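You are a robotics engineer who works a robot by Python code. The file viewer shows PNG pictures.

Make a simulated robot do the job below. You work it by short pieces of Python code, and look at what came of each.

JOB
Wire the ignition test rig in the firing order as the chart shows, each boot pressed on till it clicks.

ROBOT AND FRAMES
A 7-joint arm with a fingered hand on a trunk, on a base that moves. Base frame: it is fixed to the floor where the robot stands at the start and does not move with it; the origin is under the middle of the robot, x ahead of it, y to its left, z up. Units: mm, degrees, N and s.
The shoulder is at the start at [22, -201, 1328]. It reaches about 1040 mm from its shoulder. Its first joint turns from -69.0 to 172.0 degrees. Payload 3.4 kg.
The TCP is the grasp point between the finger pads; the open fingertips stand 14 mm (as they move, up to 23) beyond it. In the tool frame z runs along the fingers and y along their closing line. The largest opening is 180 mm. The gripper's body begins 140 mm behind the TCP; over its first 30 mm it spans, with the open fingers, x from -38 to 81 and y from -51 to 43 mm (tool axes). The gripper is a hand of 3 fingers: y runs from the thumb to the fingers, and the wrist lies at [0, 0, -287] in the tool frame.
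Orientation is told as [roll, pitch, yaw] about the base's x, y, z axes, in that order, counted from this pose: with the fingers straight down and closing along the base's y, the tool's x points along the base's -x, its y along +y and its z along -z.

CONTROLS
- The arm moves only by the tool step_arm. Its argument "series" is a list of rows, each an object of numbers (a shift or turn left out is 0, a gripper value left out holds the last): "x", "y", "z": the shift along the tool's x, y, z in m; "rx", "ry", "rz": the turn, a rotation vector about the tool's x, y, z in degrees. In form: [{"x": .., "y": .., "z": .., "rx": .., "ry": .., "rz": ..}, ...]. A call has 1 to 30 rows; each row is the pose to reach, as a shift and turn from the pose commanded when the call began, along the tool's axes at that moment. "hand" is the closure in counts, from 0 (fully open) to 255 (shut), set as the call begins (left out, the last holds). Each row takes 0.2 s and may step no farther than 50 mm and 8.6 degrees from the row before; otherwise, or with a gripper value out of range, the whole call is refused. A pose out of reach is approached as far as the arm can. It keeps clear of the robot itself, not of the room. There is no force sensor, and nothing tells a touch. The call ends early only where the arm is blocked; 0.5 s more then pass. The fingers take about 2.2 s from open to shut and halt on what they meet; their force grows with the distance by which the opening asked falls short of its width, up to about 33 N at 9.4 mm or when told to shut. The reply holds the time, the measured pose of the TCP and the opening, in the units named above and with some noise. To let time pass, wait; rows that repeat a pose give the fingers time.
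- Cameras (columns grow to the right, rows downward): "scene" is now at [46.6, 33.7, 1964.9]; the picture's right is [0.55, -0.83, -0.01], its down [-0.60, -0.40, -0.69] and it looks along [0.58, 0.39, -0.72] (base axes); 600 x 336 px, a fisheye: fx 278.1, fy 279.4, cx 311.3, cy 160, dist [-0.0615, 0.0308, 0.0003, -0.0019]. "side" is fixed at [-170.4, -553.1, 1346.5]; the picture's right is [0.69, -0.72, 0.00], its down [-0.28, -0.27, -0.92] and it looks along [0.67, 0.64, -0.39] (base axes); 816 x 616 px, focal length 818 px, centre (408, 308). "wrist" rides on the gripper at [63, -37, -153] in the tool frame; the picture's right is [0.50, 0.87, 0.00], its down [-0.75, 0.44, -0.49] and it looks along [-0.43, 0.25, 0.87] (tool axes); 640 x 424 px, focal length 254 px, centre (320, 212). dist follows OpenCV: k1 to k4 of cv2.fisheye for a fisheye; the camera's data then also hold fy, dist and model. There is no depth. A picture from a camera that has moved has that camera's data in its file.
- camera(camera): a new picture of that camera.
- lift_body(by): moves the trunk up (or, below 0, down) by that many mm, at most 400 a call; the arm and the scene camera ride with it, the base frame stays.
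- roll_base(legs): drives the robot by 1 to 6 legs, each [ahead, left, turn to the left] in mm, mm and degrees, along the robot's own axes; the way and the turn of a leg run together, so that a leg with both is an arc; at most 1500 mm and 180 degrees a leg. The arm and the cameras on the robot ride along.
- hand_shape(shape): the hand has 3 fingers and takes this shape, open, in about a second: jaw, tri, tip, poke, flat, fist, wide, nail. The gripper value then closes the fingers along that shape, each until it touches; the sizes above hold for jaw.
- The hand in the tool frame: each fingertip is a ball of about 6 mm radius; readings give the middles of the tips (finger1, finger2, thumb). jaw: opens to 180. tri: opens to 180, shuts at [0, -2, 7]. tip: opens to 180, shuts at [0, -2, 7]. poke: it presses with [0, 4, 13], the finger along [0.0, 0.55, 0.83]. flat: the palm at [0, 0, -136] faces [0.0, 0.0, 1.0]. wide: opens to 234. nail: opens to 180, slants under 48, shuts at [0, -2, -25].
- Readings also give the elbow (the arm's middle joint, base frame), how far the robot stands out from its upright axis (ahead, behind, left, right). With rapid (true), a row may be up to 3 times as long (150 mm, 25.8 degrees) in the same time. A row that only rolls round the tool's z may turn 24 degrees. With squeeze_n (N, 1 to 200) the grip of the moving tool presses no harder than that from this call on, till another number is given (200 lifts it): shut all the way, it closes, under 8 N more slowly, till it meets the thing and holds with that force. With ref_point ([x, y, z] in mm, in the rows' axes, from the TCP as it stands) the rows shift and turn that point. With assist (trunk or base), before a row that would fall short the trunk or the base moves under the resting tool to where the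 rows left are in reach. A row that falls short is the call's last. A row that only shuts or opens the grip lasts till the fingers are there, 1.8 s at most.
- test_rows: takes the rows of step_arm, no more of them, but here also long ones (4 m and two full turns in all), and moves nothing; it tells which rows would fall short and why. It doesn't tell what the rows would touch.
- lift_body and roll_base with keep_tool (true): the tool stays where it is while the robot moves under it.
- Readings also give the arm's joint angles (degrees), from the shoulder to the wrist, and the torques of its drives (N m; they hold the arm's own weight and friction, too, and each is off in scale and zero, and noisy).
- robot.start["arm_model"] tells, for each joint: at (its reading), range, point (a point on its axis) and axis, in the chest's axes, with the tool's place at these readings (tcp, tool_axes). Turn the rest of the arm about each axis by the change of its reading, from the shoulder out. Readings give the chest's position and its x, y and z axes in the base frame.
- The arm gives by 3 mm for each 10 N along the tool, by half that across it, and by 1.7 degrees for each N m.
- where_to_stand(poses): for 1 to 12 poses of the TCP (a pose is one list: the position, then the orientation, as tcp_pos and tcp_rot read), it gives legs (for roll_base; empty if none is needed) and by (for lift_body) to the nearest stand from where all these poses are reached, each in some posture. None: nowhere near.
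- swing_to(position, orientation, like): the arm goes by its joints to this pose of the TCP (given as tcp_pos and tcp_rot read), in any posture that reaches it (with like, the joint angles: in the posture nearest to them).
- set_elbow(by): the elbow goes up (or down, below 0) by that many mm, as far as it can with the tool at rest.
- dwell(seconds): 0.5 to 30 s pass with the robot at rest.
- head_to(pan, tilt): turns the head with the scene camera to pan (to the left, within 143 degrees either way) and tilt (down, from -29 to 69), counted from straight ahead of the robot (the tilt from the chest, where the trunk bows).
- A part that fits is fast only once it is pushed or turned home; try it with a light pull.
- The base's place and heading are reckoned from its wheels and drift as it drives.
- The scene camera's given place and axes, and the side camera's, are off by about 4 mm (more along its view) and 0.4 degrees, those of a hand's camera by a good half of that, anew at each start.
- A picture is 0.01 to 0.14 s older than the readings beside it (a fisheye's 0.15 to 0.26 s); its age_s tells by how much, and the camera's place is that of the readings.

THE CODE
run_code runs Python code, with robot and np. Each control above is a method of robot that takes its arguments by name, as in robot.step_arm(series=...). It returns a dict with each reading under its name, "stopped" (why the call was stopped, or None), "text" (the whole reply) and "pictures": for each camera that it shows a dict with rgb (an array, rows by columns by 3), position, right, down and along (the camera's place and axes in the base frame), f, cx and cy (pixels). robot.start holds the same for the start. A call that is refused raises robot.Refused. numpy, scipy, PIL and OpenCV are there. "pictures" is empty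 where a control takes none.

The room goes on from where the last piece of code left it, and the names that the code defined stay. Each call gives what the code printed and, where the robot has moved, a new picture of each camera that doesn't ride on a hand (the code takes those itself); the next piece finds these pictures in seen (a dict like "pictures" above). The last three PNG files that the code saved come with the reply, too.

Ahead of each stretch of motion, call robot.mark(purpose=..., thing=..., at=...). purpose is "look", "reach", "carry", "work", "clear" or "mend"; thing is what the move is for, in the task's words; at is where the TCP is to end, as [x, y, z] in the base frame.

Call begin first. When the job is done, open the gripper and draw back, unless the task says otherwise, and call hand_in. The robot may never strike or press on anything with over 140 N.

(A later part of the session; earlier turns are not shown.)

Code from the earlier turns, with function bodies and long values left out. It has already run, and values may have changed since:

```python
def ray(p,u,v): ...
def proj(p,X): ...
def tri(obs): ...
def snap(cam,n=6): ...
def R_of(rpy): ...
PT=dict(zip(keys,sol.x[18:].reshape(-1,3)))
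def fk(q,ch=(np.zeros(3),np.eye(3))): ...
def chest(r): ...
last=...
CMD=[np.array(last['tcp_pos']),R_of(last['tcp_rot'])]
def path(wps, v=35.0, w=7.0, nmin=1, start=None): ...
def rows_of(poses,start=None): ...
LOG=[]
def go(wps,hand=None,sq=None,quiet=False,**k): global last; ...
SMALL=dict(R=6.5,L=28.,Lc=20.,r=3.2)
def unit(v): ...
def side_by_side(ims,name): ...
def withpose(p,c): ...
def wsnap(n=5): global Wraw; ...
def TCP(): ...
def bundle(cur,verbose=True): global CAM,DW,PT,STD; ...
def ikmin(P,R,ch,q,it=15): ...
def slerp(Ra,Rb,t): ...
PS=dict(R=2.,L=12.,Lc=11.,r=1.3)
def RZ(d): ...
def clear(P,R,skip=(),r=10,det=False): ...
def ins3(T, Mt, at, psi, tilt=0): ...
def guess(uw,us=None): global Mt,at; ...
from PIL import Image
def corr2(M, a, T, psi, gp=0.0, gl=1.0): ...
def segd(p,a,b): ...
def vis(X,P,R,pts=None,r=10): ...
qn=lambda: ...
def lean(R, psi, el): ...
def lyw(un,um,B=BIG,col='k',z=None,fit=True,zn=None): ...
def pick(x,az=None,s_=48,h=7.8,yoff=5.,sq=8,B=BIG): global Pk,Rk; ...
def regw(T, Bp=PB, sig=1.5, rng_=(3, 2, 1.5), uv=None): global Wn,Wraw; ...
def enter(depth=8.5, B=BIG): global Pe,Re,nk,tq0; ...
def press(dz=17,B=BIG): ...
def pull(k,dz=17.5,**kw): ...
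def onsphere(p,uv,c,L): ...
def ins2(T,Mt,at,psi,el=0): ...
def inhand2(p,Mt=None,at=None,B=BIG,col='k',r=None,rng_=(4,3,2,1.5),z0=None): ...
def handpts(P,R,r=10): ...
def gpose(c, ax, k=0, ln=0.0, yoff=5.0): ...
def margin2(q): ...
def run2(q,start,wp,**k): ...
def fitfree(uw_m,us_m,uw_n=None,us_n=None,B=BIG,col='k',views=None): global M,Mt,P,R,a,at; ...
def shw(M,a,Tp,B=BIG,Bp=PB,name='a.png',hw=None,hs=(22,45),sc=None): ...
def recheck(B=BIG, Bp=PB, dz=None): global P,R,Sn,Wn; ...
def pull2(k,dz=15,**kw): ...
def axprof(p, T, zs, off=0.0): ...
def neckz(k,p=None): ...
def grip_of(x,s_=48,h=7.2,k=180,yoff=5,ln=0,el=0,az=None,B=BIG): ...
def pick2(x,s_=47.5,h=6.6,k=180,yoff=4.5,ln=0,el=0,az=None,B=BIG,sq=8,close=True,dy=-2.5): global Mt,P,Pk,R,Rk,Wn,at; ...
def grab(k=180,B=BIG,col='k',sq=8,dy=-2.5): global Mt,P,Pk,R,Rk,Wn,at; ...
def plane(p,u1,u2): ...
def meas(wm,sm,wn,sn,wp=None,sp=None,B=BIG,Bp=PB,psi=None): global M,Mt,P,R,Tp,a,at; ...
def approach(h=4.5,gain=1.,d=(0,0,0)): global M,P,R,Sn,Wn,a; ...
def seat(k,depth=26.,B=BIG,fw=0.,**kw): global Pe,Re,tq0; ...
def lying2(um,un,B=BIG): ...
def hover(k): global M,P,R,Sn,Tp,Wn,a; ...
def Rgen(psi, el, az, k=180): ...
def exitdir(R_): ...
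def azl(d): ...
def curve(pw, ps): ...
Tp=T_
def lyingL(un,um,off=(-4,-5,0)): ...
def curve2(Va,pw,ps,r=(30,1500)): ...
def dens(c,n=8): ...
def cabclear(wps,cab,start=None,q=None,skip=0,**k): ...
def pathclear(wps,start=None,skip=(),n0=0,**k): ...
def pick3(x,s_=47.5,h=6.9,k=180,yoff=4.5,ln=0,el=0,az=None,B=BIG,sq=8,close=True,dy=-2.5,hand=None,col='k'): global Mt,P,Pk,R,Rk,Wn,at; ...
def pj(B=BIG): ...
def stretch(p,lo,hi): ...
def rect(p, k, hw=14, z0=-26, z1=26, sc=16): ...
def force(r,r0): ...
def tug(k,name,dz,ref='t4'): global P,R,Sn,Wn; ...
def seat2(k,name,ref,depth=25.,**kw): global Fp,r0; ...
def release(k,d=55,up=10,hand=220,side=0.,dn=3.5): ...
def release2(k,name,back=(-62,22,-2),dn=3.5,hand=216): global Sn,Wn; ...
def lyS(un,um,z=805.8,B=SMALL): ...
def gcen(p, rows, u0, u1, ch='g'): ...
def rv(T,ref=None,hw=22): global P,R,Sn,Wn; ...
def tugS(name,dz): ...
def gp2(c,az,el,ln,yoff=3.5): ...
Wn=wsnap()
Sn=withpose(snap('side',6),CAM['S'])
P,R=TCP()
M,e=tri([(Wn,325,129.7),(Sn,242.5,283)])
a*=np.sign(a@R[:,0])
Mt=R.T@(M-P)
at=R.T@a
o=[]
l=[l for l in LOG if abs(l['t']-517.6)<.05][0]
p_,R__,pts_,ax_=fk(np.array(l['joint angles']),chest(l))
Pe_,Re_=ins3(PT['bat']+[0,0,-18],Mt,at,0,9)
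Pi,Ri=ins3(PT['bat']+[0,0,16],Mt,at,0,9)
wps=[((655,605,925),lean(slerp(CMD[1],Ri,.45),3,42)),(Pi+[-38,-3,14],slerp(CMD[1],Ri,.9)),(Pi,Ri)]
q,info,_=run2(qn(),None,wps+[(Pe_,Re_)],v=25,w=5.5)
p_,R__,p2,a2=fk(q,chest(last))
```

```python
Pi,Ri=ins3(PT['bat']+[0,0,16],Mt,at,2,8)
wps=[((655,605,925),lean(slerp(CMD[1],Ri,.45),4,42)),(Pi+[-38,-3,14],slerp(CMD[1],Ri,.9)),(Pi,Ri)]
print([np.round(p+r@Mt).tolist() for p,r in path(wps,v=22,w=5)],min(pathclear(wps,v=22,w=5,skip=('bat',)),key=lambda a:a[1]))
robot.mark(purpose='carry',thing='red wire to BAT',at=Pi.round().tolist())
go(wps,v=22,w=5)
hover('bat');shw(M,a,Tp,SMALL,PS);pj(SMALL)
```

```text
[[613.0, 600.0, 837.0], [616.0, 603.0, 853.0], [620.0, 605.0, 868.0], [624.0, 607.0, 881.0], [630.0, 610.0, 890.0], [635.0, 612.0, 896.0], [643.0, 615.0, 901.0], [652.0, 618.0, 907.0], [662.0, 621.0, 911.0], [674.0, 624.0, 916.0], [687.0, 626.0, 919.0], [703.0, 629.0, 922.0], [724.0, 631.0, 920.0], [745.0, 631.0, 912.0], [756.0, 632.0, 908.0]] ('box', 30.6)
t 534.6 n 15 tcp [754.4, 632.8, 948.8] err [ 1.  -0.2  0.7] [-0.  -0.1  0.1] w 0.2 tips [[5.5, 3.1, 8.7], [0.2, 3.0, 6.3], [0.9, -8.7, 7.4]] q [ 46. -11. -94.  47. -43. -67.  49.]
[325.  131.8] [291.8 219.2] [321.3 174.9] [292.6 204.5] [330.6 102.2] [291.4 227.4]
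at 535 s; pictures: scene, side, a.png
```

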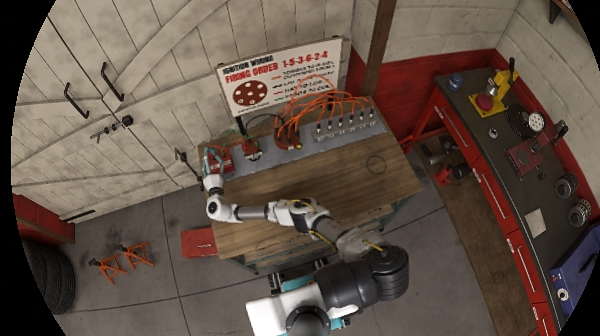

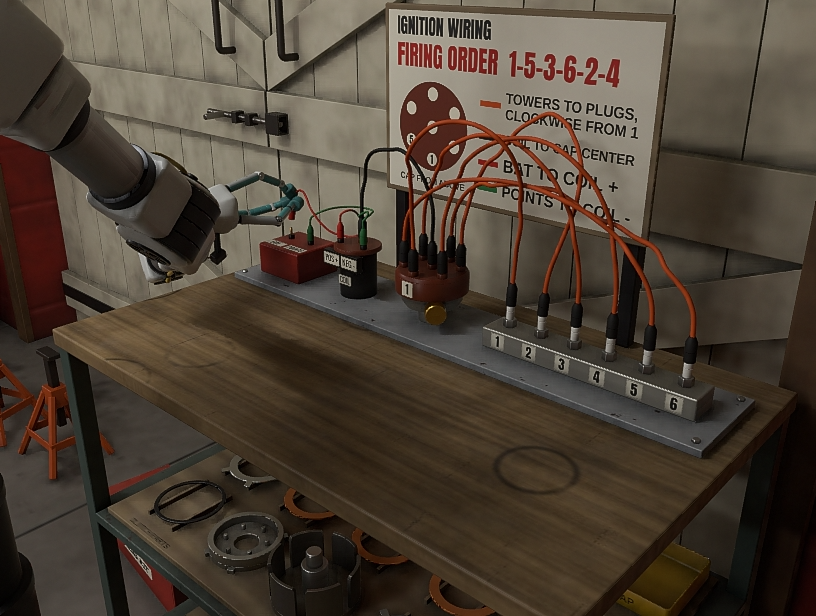

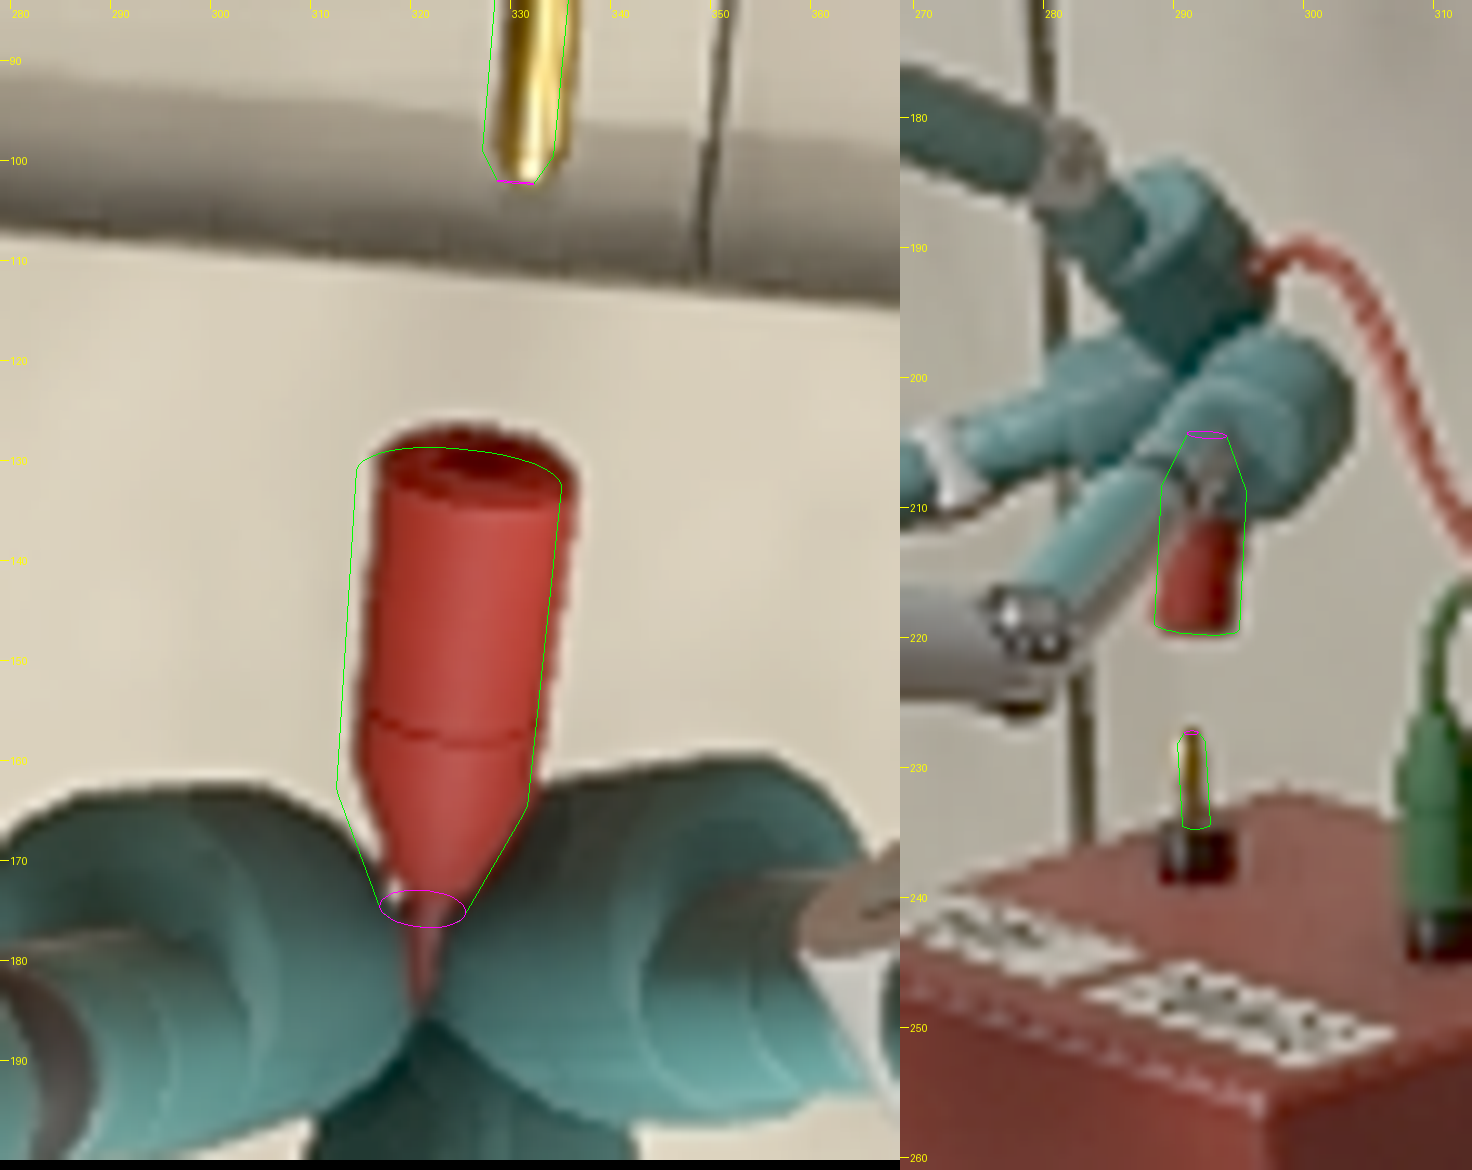

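```python
print(gcen(Sn,range(211,221),285,299,'r'))
meas((326.9,130.7),(291.5,219.2),(322.3,174),(293,204.3),(331.9,102.7),(291.4,227.4),SMALL,PS)
for gp in (0,.3,.6):
    Pp,Rp=corr2(M,a,Tp+[0,0,4.5],2,gp,1.);print(gp,Pp,Rp[:,2],clear(Pp+[-3,0,-21],Rp,skip=('bat',)))
```

```text
[293.21, 293.02, 292.85, 292.42, 292.13, 292.09, 291.9, 291.89, 291.73, 291.64]
mouth-post [ 0.5 -1.3 15.8] post [756.  632.3 892.1] res [array([0.1, 0.3]), array([0. , 0.1])] [array([-0.1, -0.5]), array([-0. , -0.1])] 
lean along/left [-10.6   0.7] tool mouth [ 36.3 -17.5   5.2] neck [11.  -5.9  8.5]
0 [752.8 634.9 936.8] [ 1.   0.  -0.1] [('box', 13.1), ('pts', 24.0), ('table', 31.6)]
0.3 [750.6 634.8 936.6] [ 1.  0. -0.] [('box', 10.6), ('table', 22.2), ('pts', 24.9)]
0.6 [748.4 634.7 936.2] [1. 0. 0.] [('box', 8.2), ('table', 12.7), ('pts', 25.9)]
at 535 s; pictures: a.png
```

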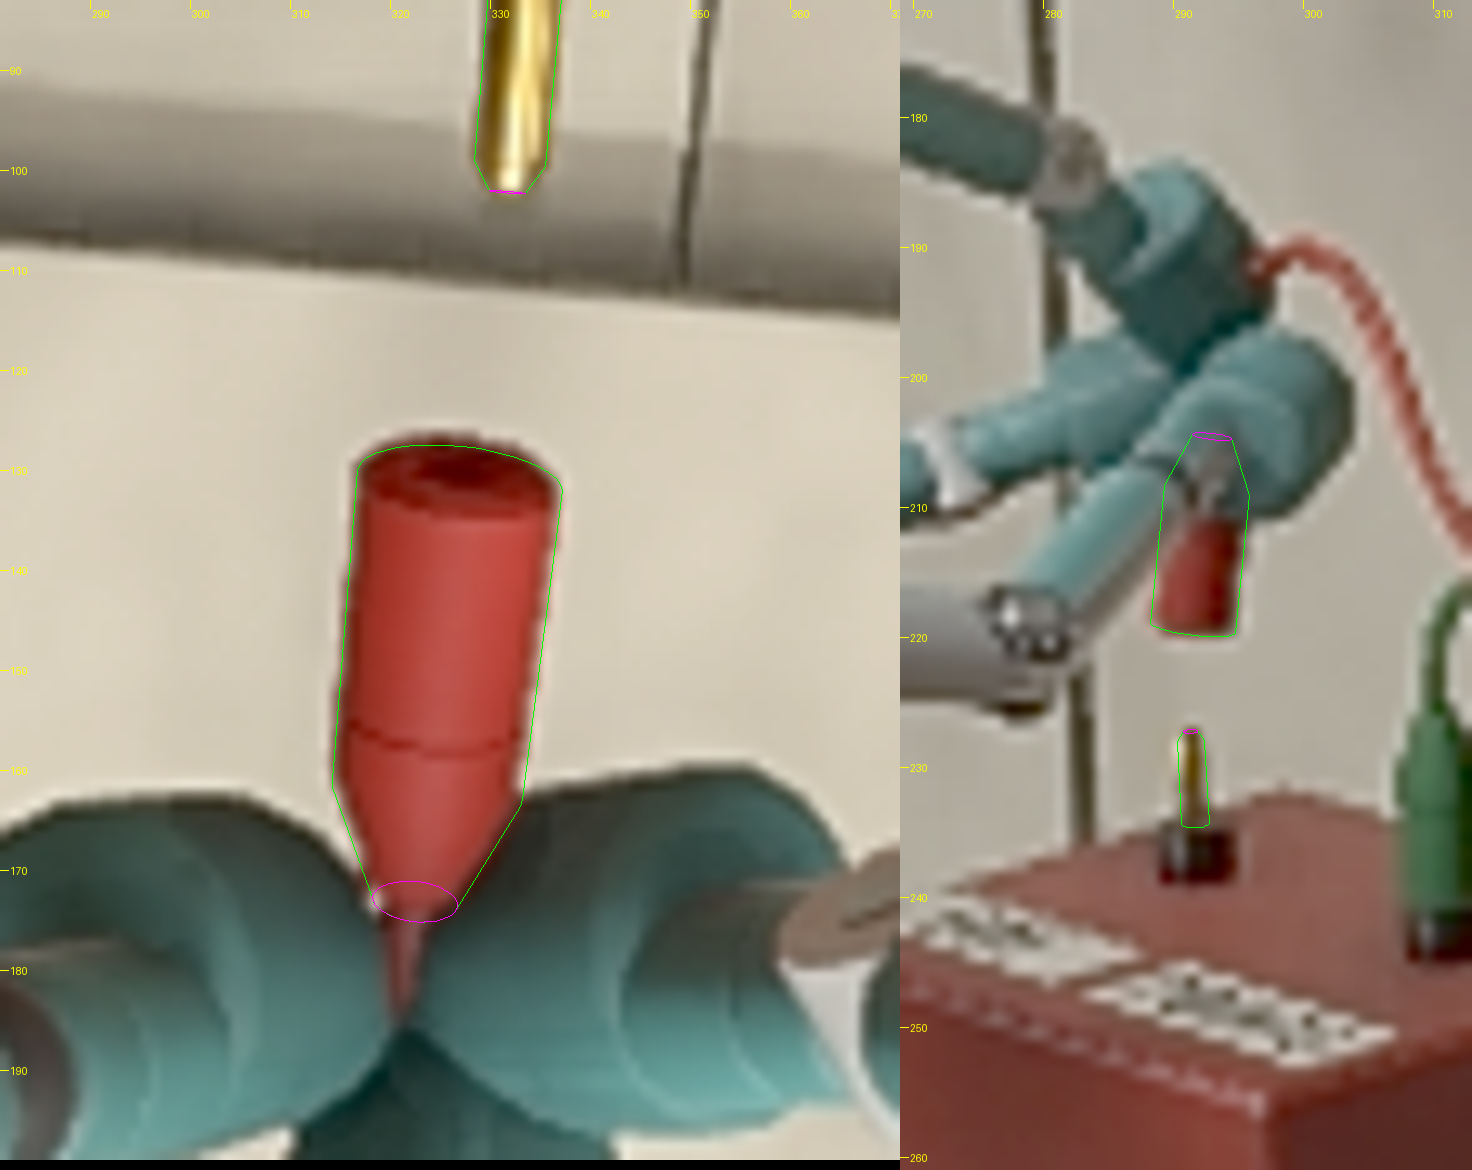

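```python
Pp,Rp=corr2(M,a,Tp+[0,0,4.5],2,.25,1.)
robot.mark(purpose='carry',thing='red wire to BAT',at=Pp.round().tolist())
go([(Pp,Rp)],nmin=4)
Wn=wsnap();Sn=withpose(snap('side',8),CAM['S']);P,R=TCP();M,a=P+R@Mt,R@at
shw(M,a,Tp,SMALL,PS);pj(SMALL);print(gcen(Sn,range(217,227),285,299,'r'))
```

```text
t 535.8 n 4 tcp [751.4, 635.4, 935.3] err [ 0.4  0.6 -1.3] [ 0.1  0.1 -0.3] w 0.2 tips [[5.5, 3.1, 8.7], [0.2, 3.0, 6.3], [0.9, -8.7, 7.4]] q [ 46. -13. -96.  41. -46. -67.  54.]
[327. 131.] [291.1 225.2] [322.5 173.1] [292.  210.6] [326.5 124.1] [291.4 227.3]
[291.91, 292.14, 291.95, 291.66, 291.3, 291.22, 291.12, 291.23, 290.94, 291.68]
at 536 s; pictures: scene, side, a.png
```

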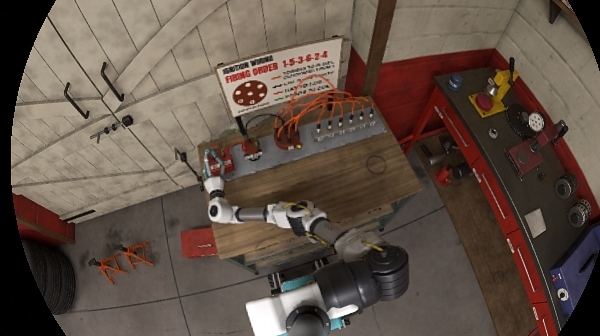

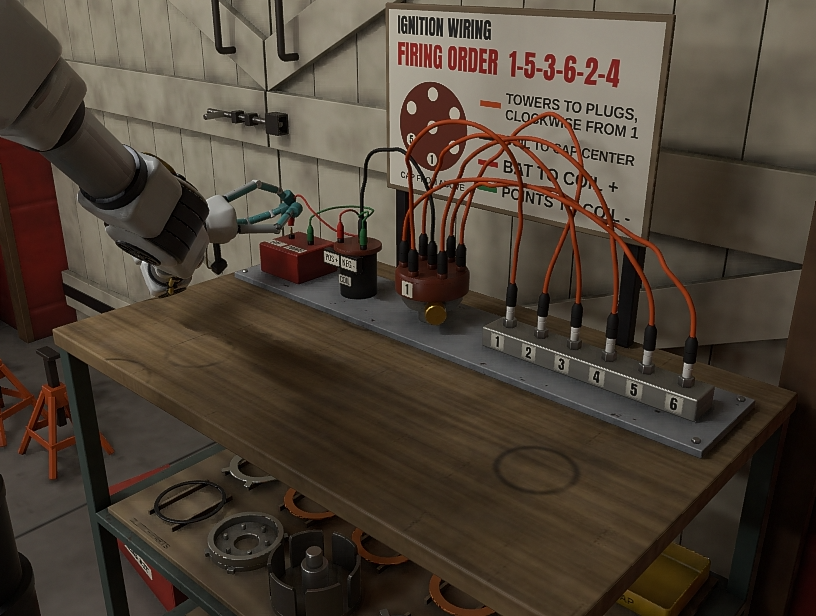

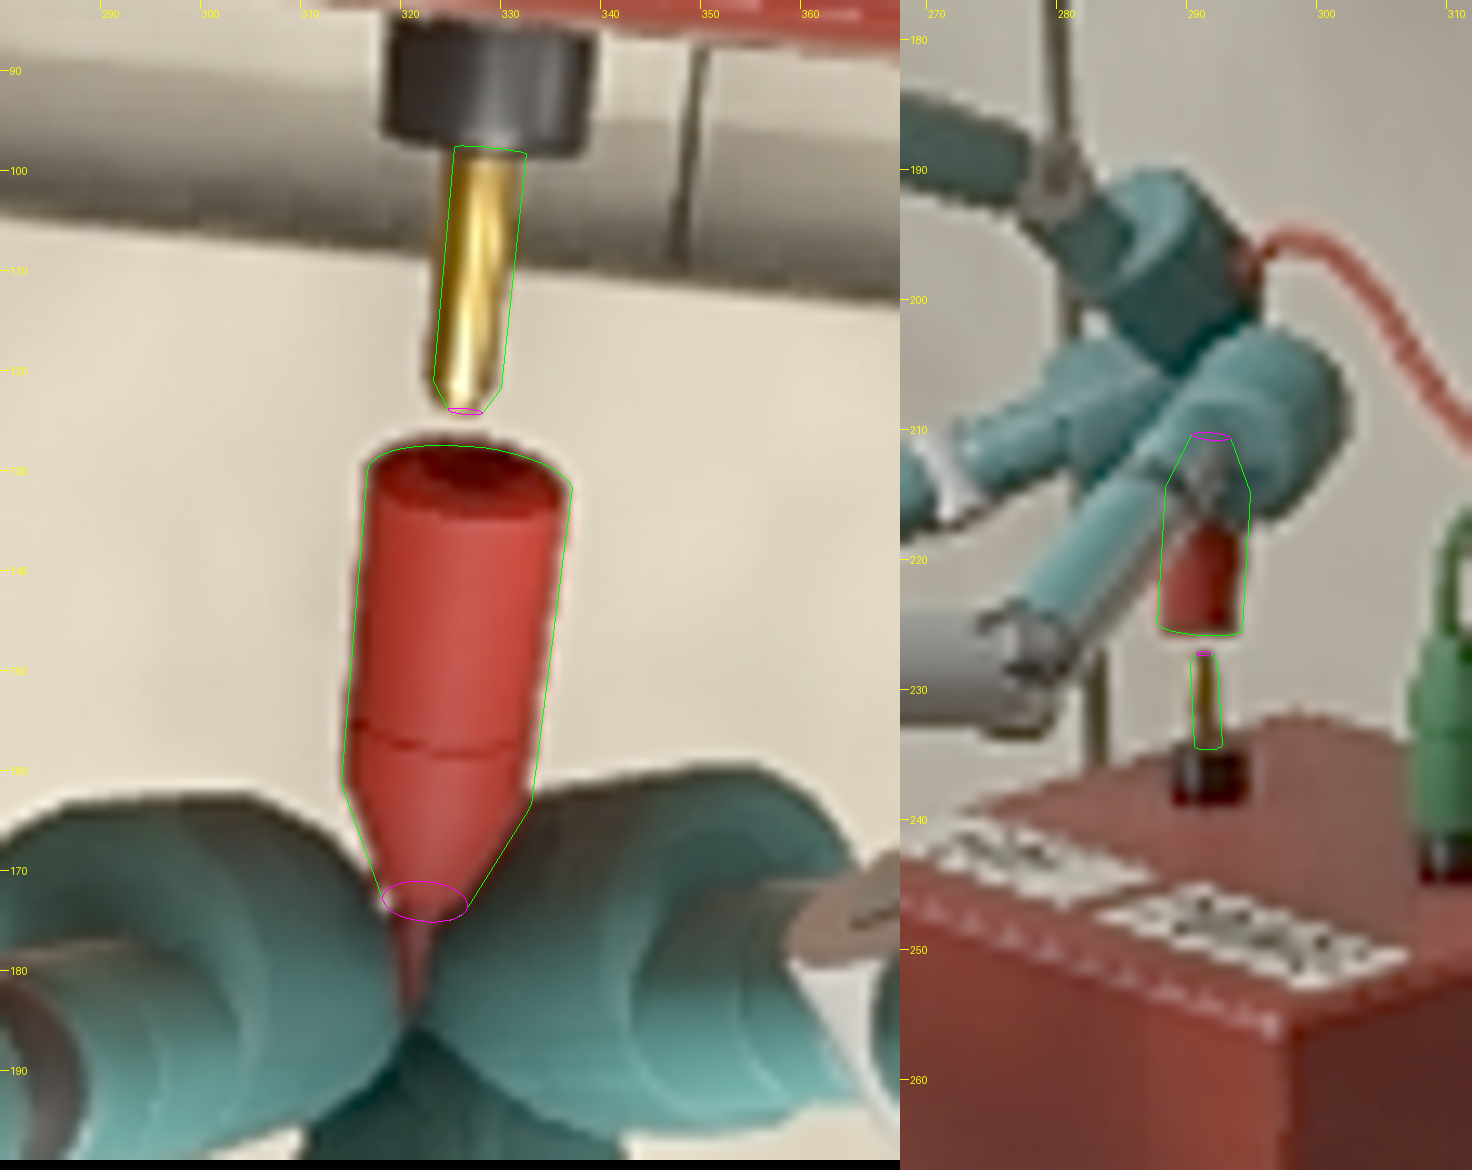

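```python
meas((326.5,130.7),(291.1,225.3),(322.1,173.5),(292.1,210.6),(326.0,124.1),(291.4,227.3),SMALL,PS)
r0=last;Pe,Re=CMD[0].copy(),CMD[1].copy();d=Tp-M;h=-d[2];d[2]=0;nk=a*28*[1,1,0];print(d,h,nk)
robot.mark(purpose='work',thing='press the red boot onto BAT',at=(Pe+d+nk+[0,0,-h-16]).round().tolist())
go([(Pe+d+[0,0,-max(h-2,.5)],Re),(Pe+d+[0,0,-h-2.5],Re),(Pe+d+nk*.55+[0,0,-h-6.5],Re),(Pe+d+nk+[0,0,-h-11],Re)],v=3,nmin=6)
rv(Tp)
```

```text
mouth-post [0.1 0.7 3.7] post [755.8 632.  892.1] res [array([0. , 0.1]), array([0., 0.])] [array([0., 0.]), array([0., 0.])] 
lean along/left [-8.9 -0.2] tool mouth [ 36.3 -17.8   5. ] neck [11.1 -6.1  8.7]
[-0.1 -0.7  0. ] 3.736327621599912 [-4.4 -0.1 -0. ]
t 537.5 n 7 tcp [746.0, 634.6, 924.9] err [-0.5  0.6  3. ] [ 0.1 -0.1 -0.1] w 0.2 tips [[6.0, 3.5, 8.8], [1.0, 3.3, 5.8], [0.9, -8.7, 7.4]] q [ 45. -14. -97.  38. -47. -67.  56.]
actual-cmd [-1.5 -0.5  2.2] force [-1.3  0.1 -6.5]
at 538 s; pictures: scene, side, a.png
```

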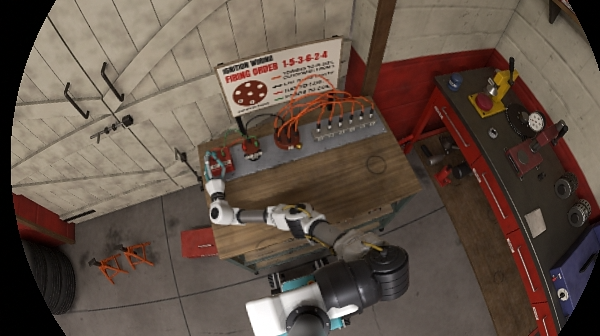

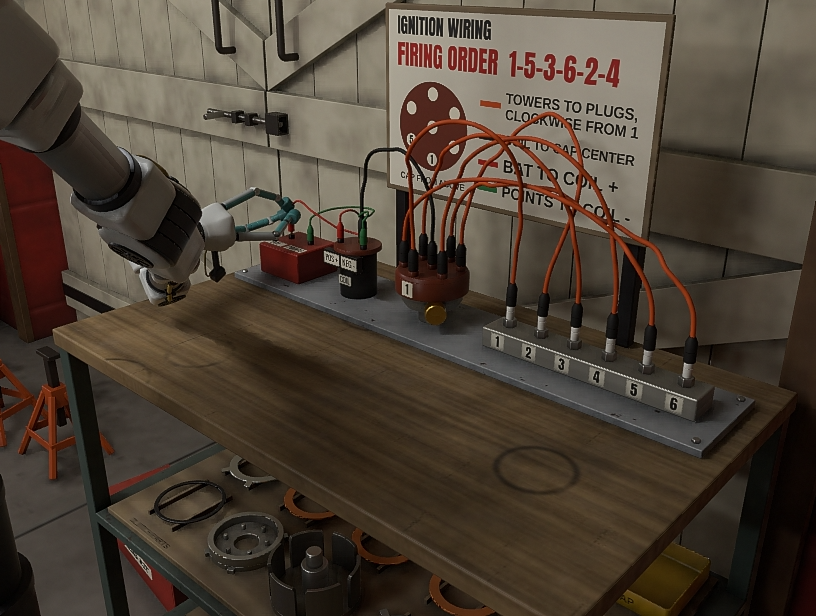

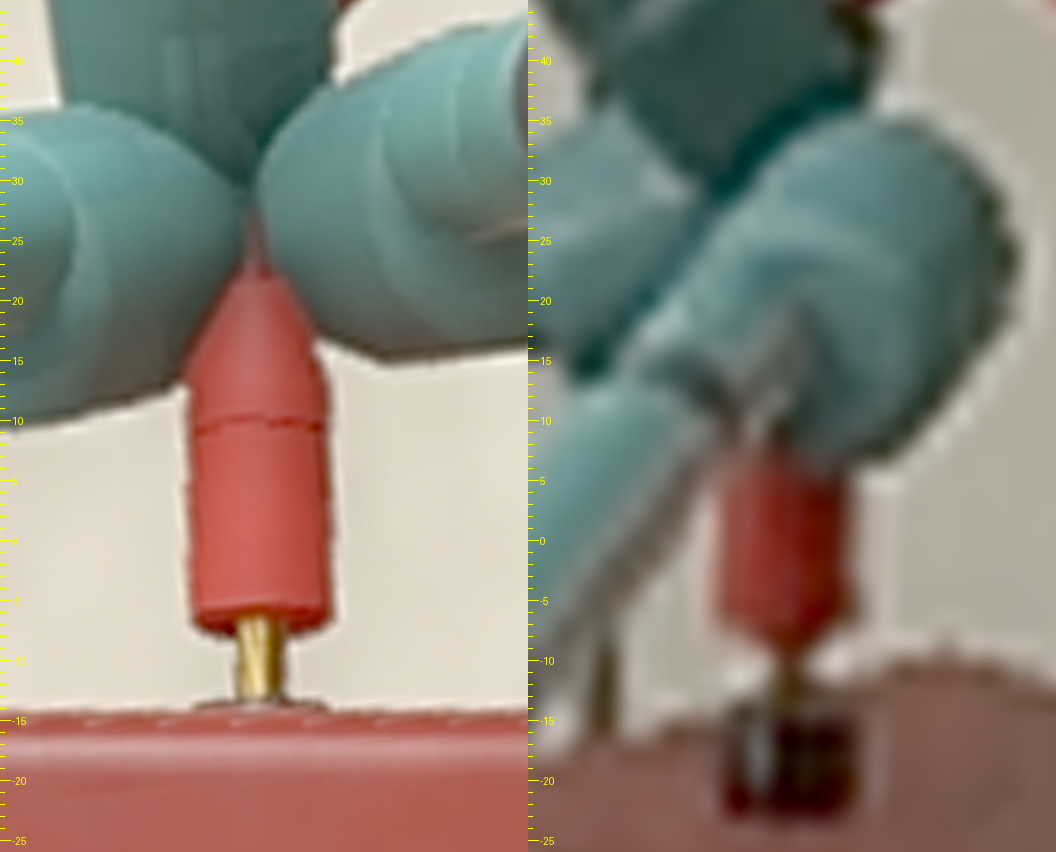

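```python
print(clear(CMD[0]+[0,0,-14],Re,skip=('bat',)))
go([(CMD[0]+[0,-0.3,-14],Re)],v=4,nmin=4);rv(Tp);print(last['joint torques'],r0['joint torques'])
```

```text
[('box', 4.4), ('table', 16.0), ('pts', 25.1)]
t 539.0 n 5 tcp [746.6, 634.3, 913.5] err [0.1 0.6 5.6] [ 0.1 -0.6 -0.1] w 0.2 tips [[6.6, 3.8, 7.9], [1.7, 3.7, 5.1], [0.0, -7.1, 8.4]] q [ 44. -15. -98.  34. -48. -66.  59.]
actual-cmd [-1.4 -0.3  7.5] force [ -2.2   0.7 -14.7]
[7.64, -8.38, 1.18, 0.61, 2.13, 2.21, -0.03] [18.2, -11.23, 4.1, 2.01, -0.73, -0.42, -0.04]
at 539 s; pictures: scene, side, a.png
```

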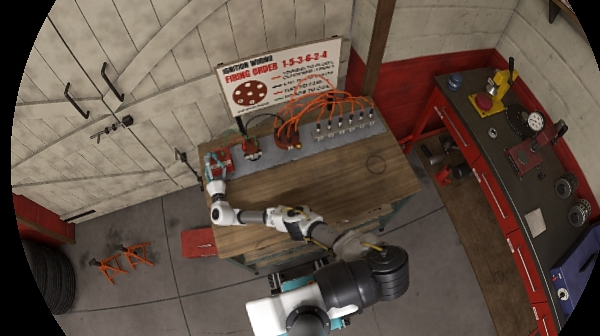

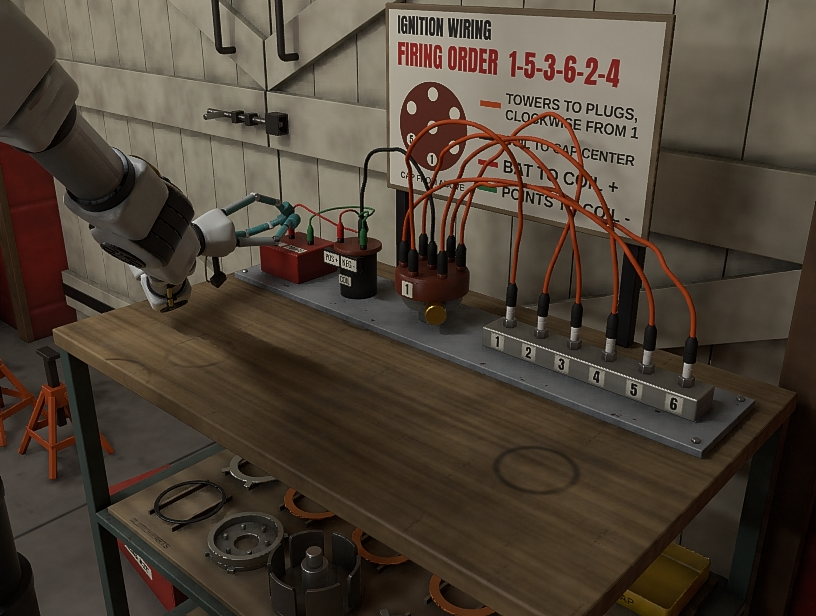

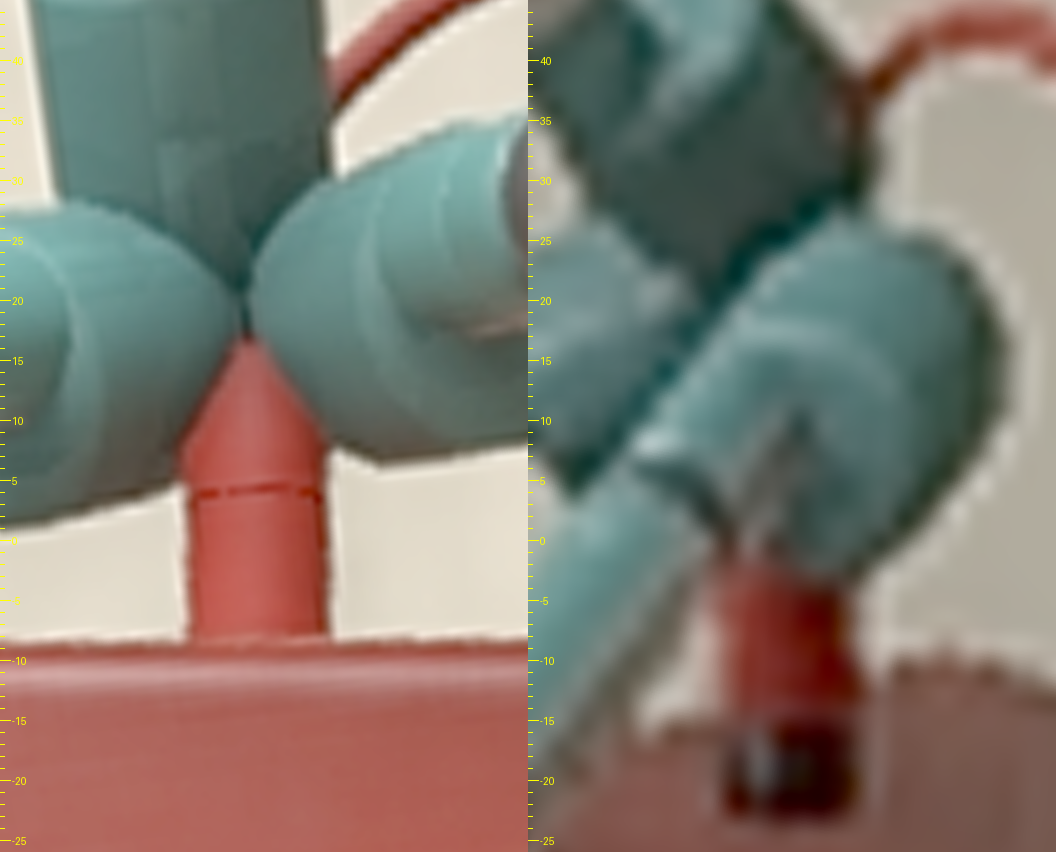

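```python
tugS('BAT',15.5)
```

```text
t 540.4 n 4 tcp [745.2, 634.7, 920.8] err [-1.3  1.  -2.6] [ 0.1  0.3 -0.1] w 0.2 tips [[7.2, 2.6, 9.2], [1.0, 3.2, 5.8], [0.1, -8.9, 8.0]] q [ 44. -14. -96.  39. -48. -67.  56.]
actual-cmd [-0.9 -0.5 -0.7] force [-0.5 -1.4  4. ]
at 540 s; pictures: scene, side, a.png
```

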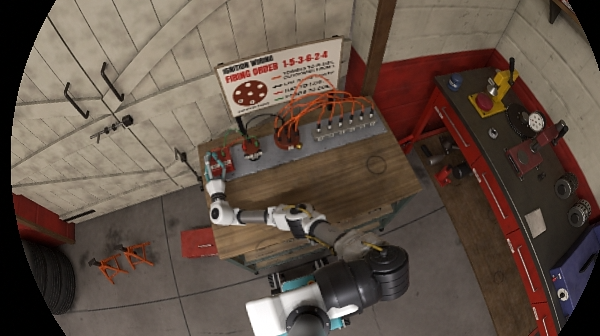

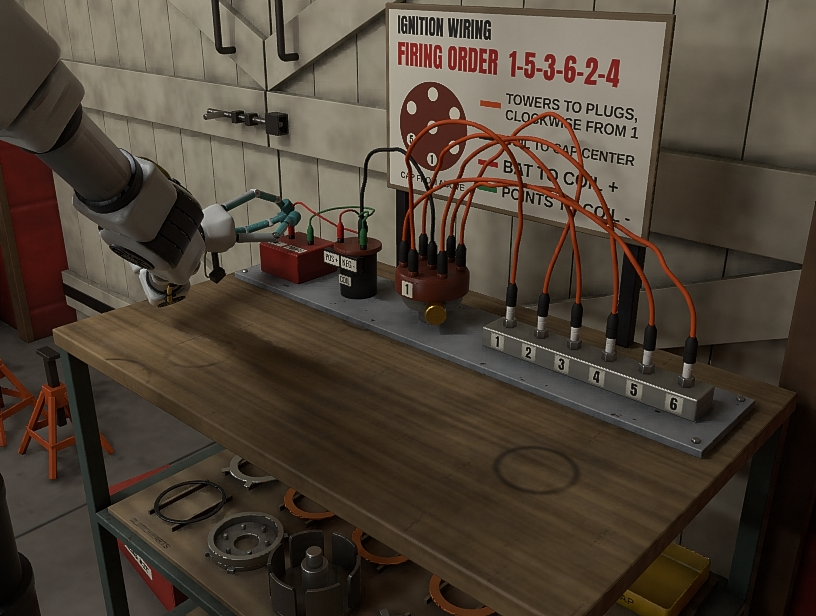

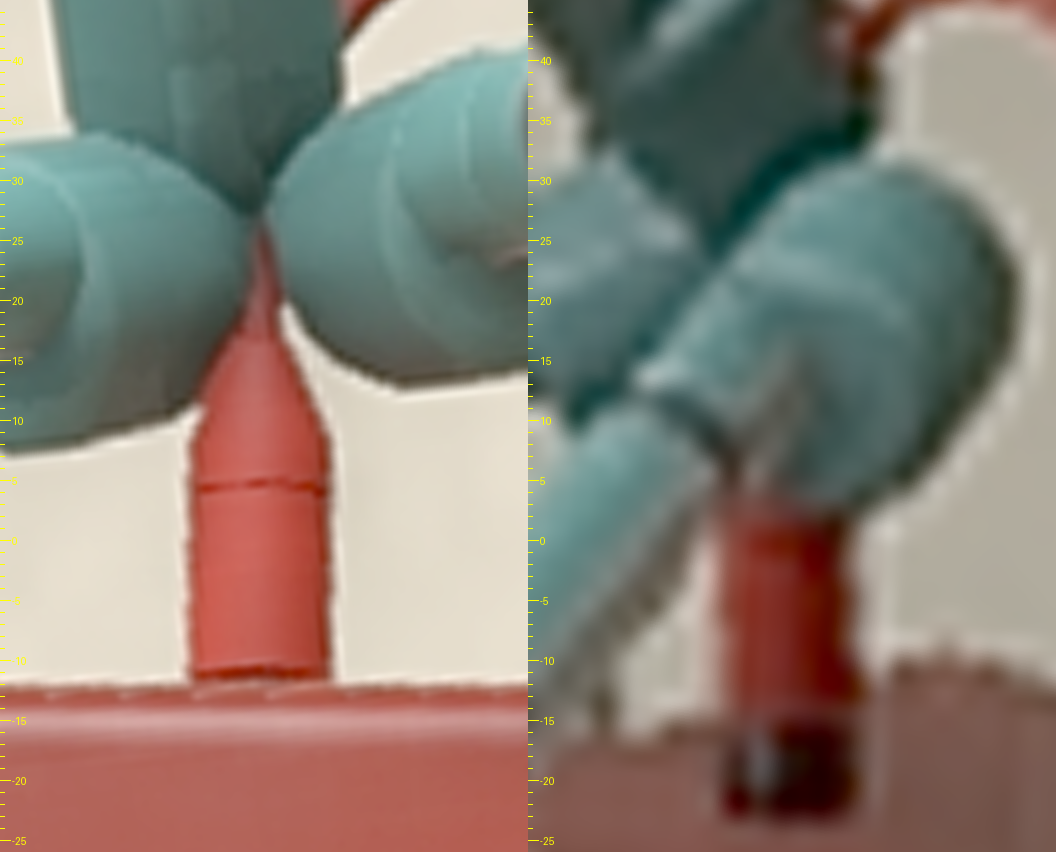

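```python
tugS('BAT',2.2)
```

```text
t 541.4 n 2 tcp [748.3, 634.2, 922.1] err [ 1.8  0.5 -3.5] [-0.2  0.3 -0. ] w 0.2 tips [[5.8, 1.7, 9.5], [1.1, 2.0, 6.1], [0.1, -8.9, 8.0]] q [ 45. -13. -96.  40. -48. -67.  55.]
actual-cmd [-0.4 -0.8 -3.1] force [-0.1 -1.7  8.1]
at 541 s; pictures: scene, side, a.png
```

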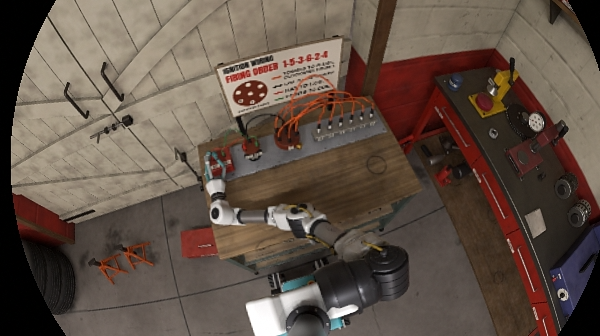

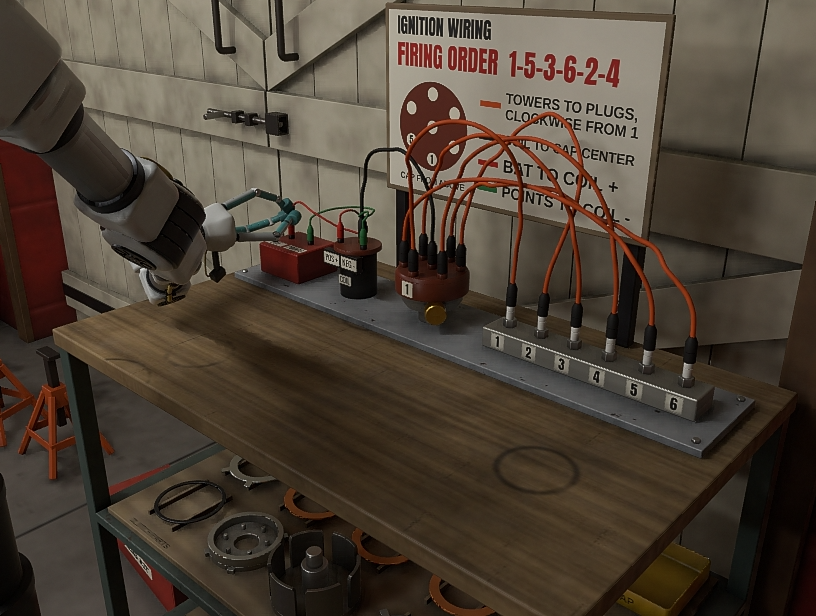

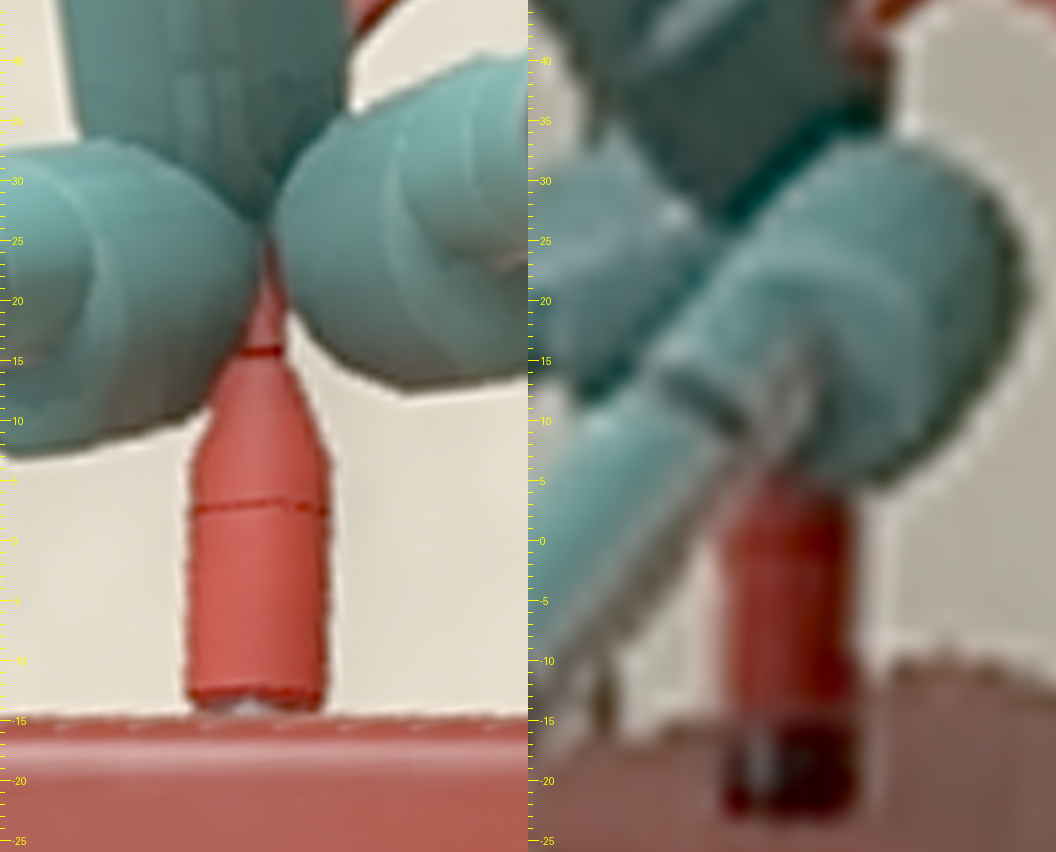

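```python
PT['bat']=Tp.copy()
release2('bat','BAT',back=(-64,-4,26),dn=4.5,hand=222)
side_by_side([rect(Wn,k,13,-26,36,13) for k in('bat','pts','pos','neg')],'a.png')
side_by_side([rect(Sn,k,13,-26,36,13) for k in('bat','pts','pos','neg')],'b.png')
Image.fromarray((255*(Wn['rgb']/255.)**.7).astype(np.uint8)).resize((1280,848),Image.BICUBIC).save('c.png')
```

```text
t 543.2 n 4 tcp [746.0, 634.0, 921.7] err [-0.5  0.3  0.6] [ 0.1  0.1 -0.1] w 22.4 tips [[15.0, 8.8, 6.8], [-15.7, 8.3, 6.9], [0.8, -18.0, 7.0]] q [ 44. -14. -96.  38. -48. -66.  56.]
t 544.8 n 6 tcp [683.3, 629.5, 946.5] err [ 0.8 -0.2 -0.6] [ 0.1  0.2 -0. ] w 22.4 tips [[15.0, 8.8, 6.8], [-15.7, 8.3, 6.9], [0.8, -18.0, 7.0]] q [ 42.  -7. -96.  59. -48. -77.  46.]
at 545 s; pictures: scene, side, a.png, b.png, c.png
```

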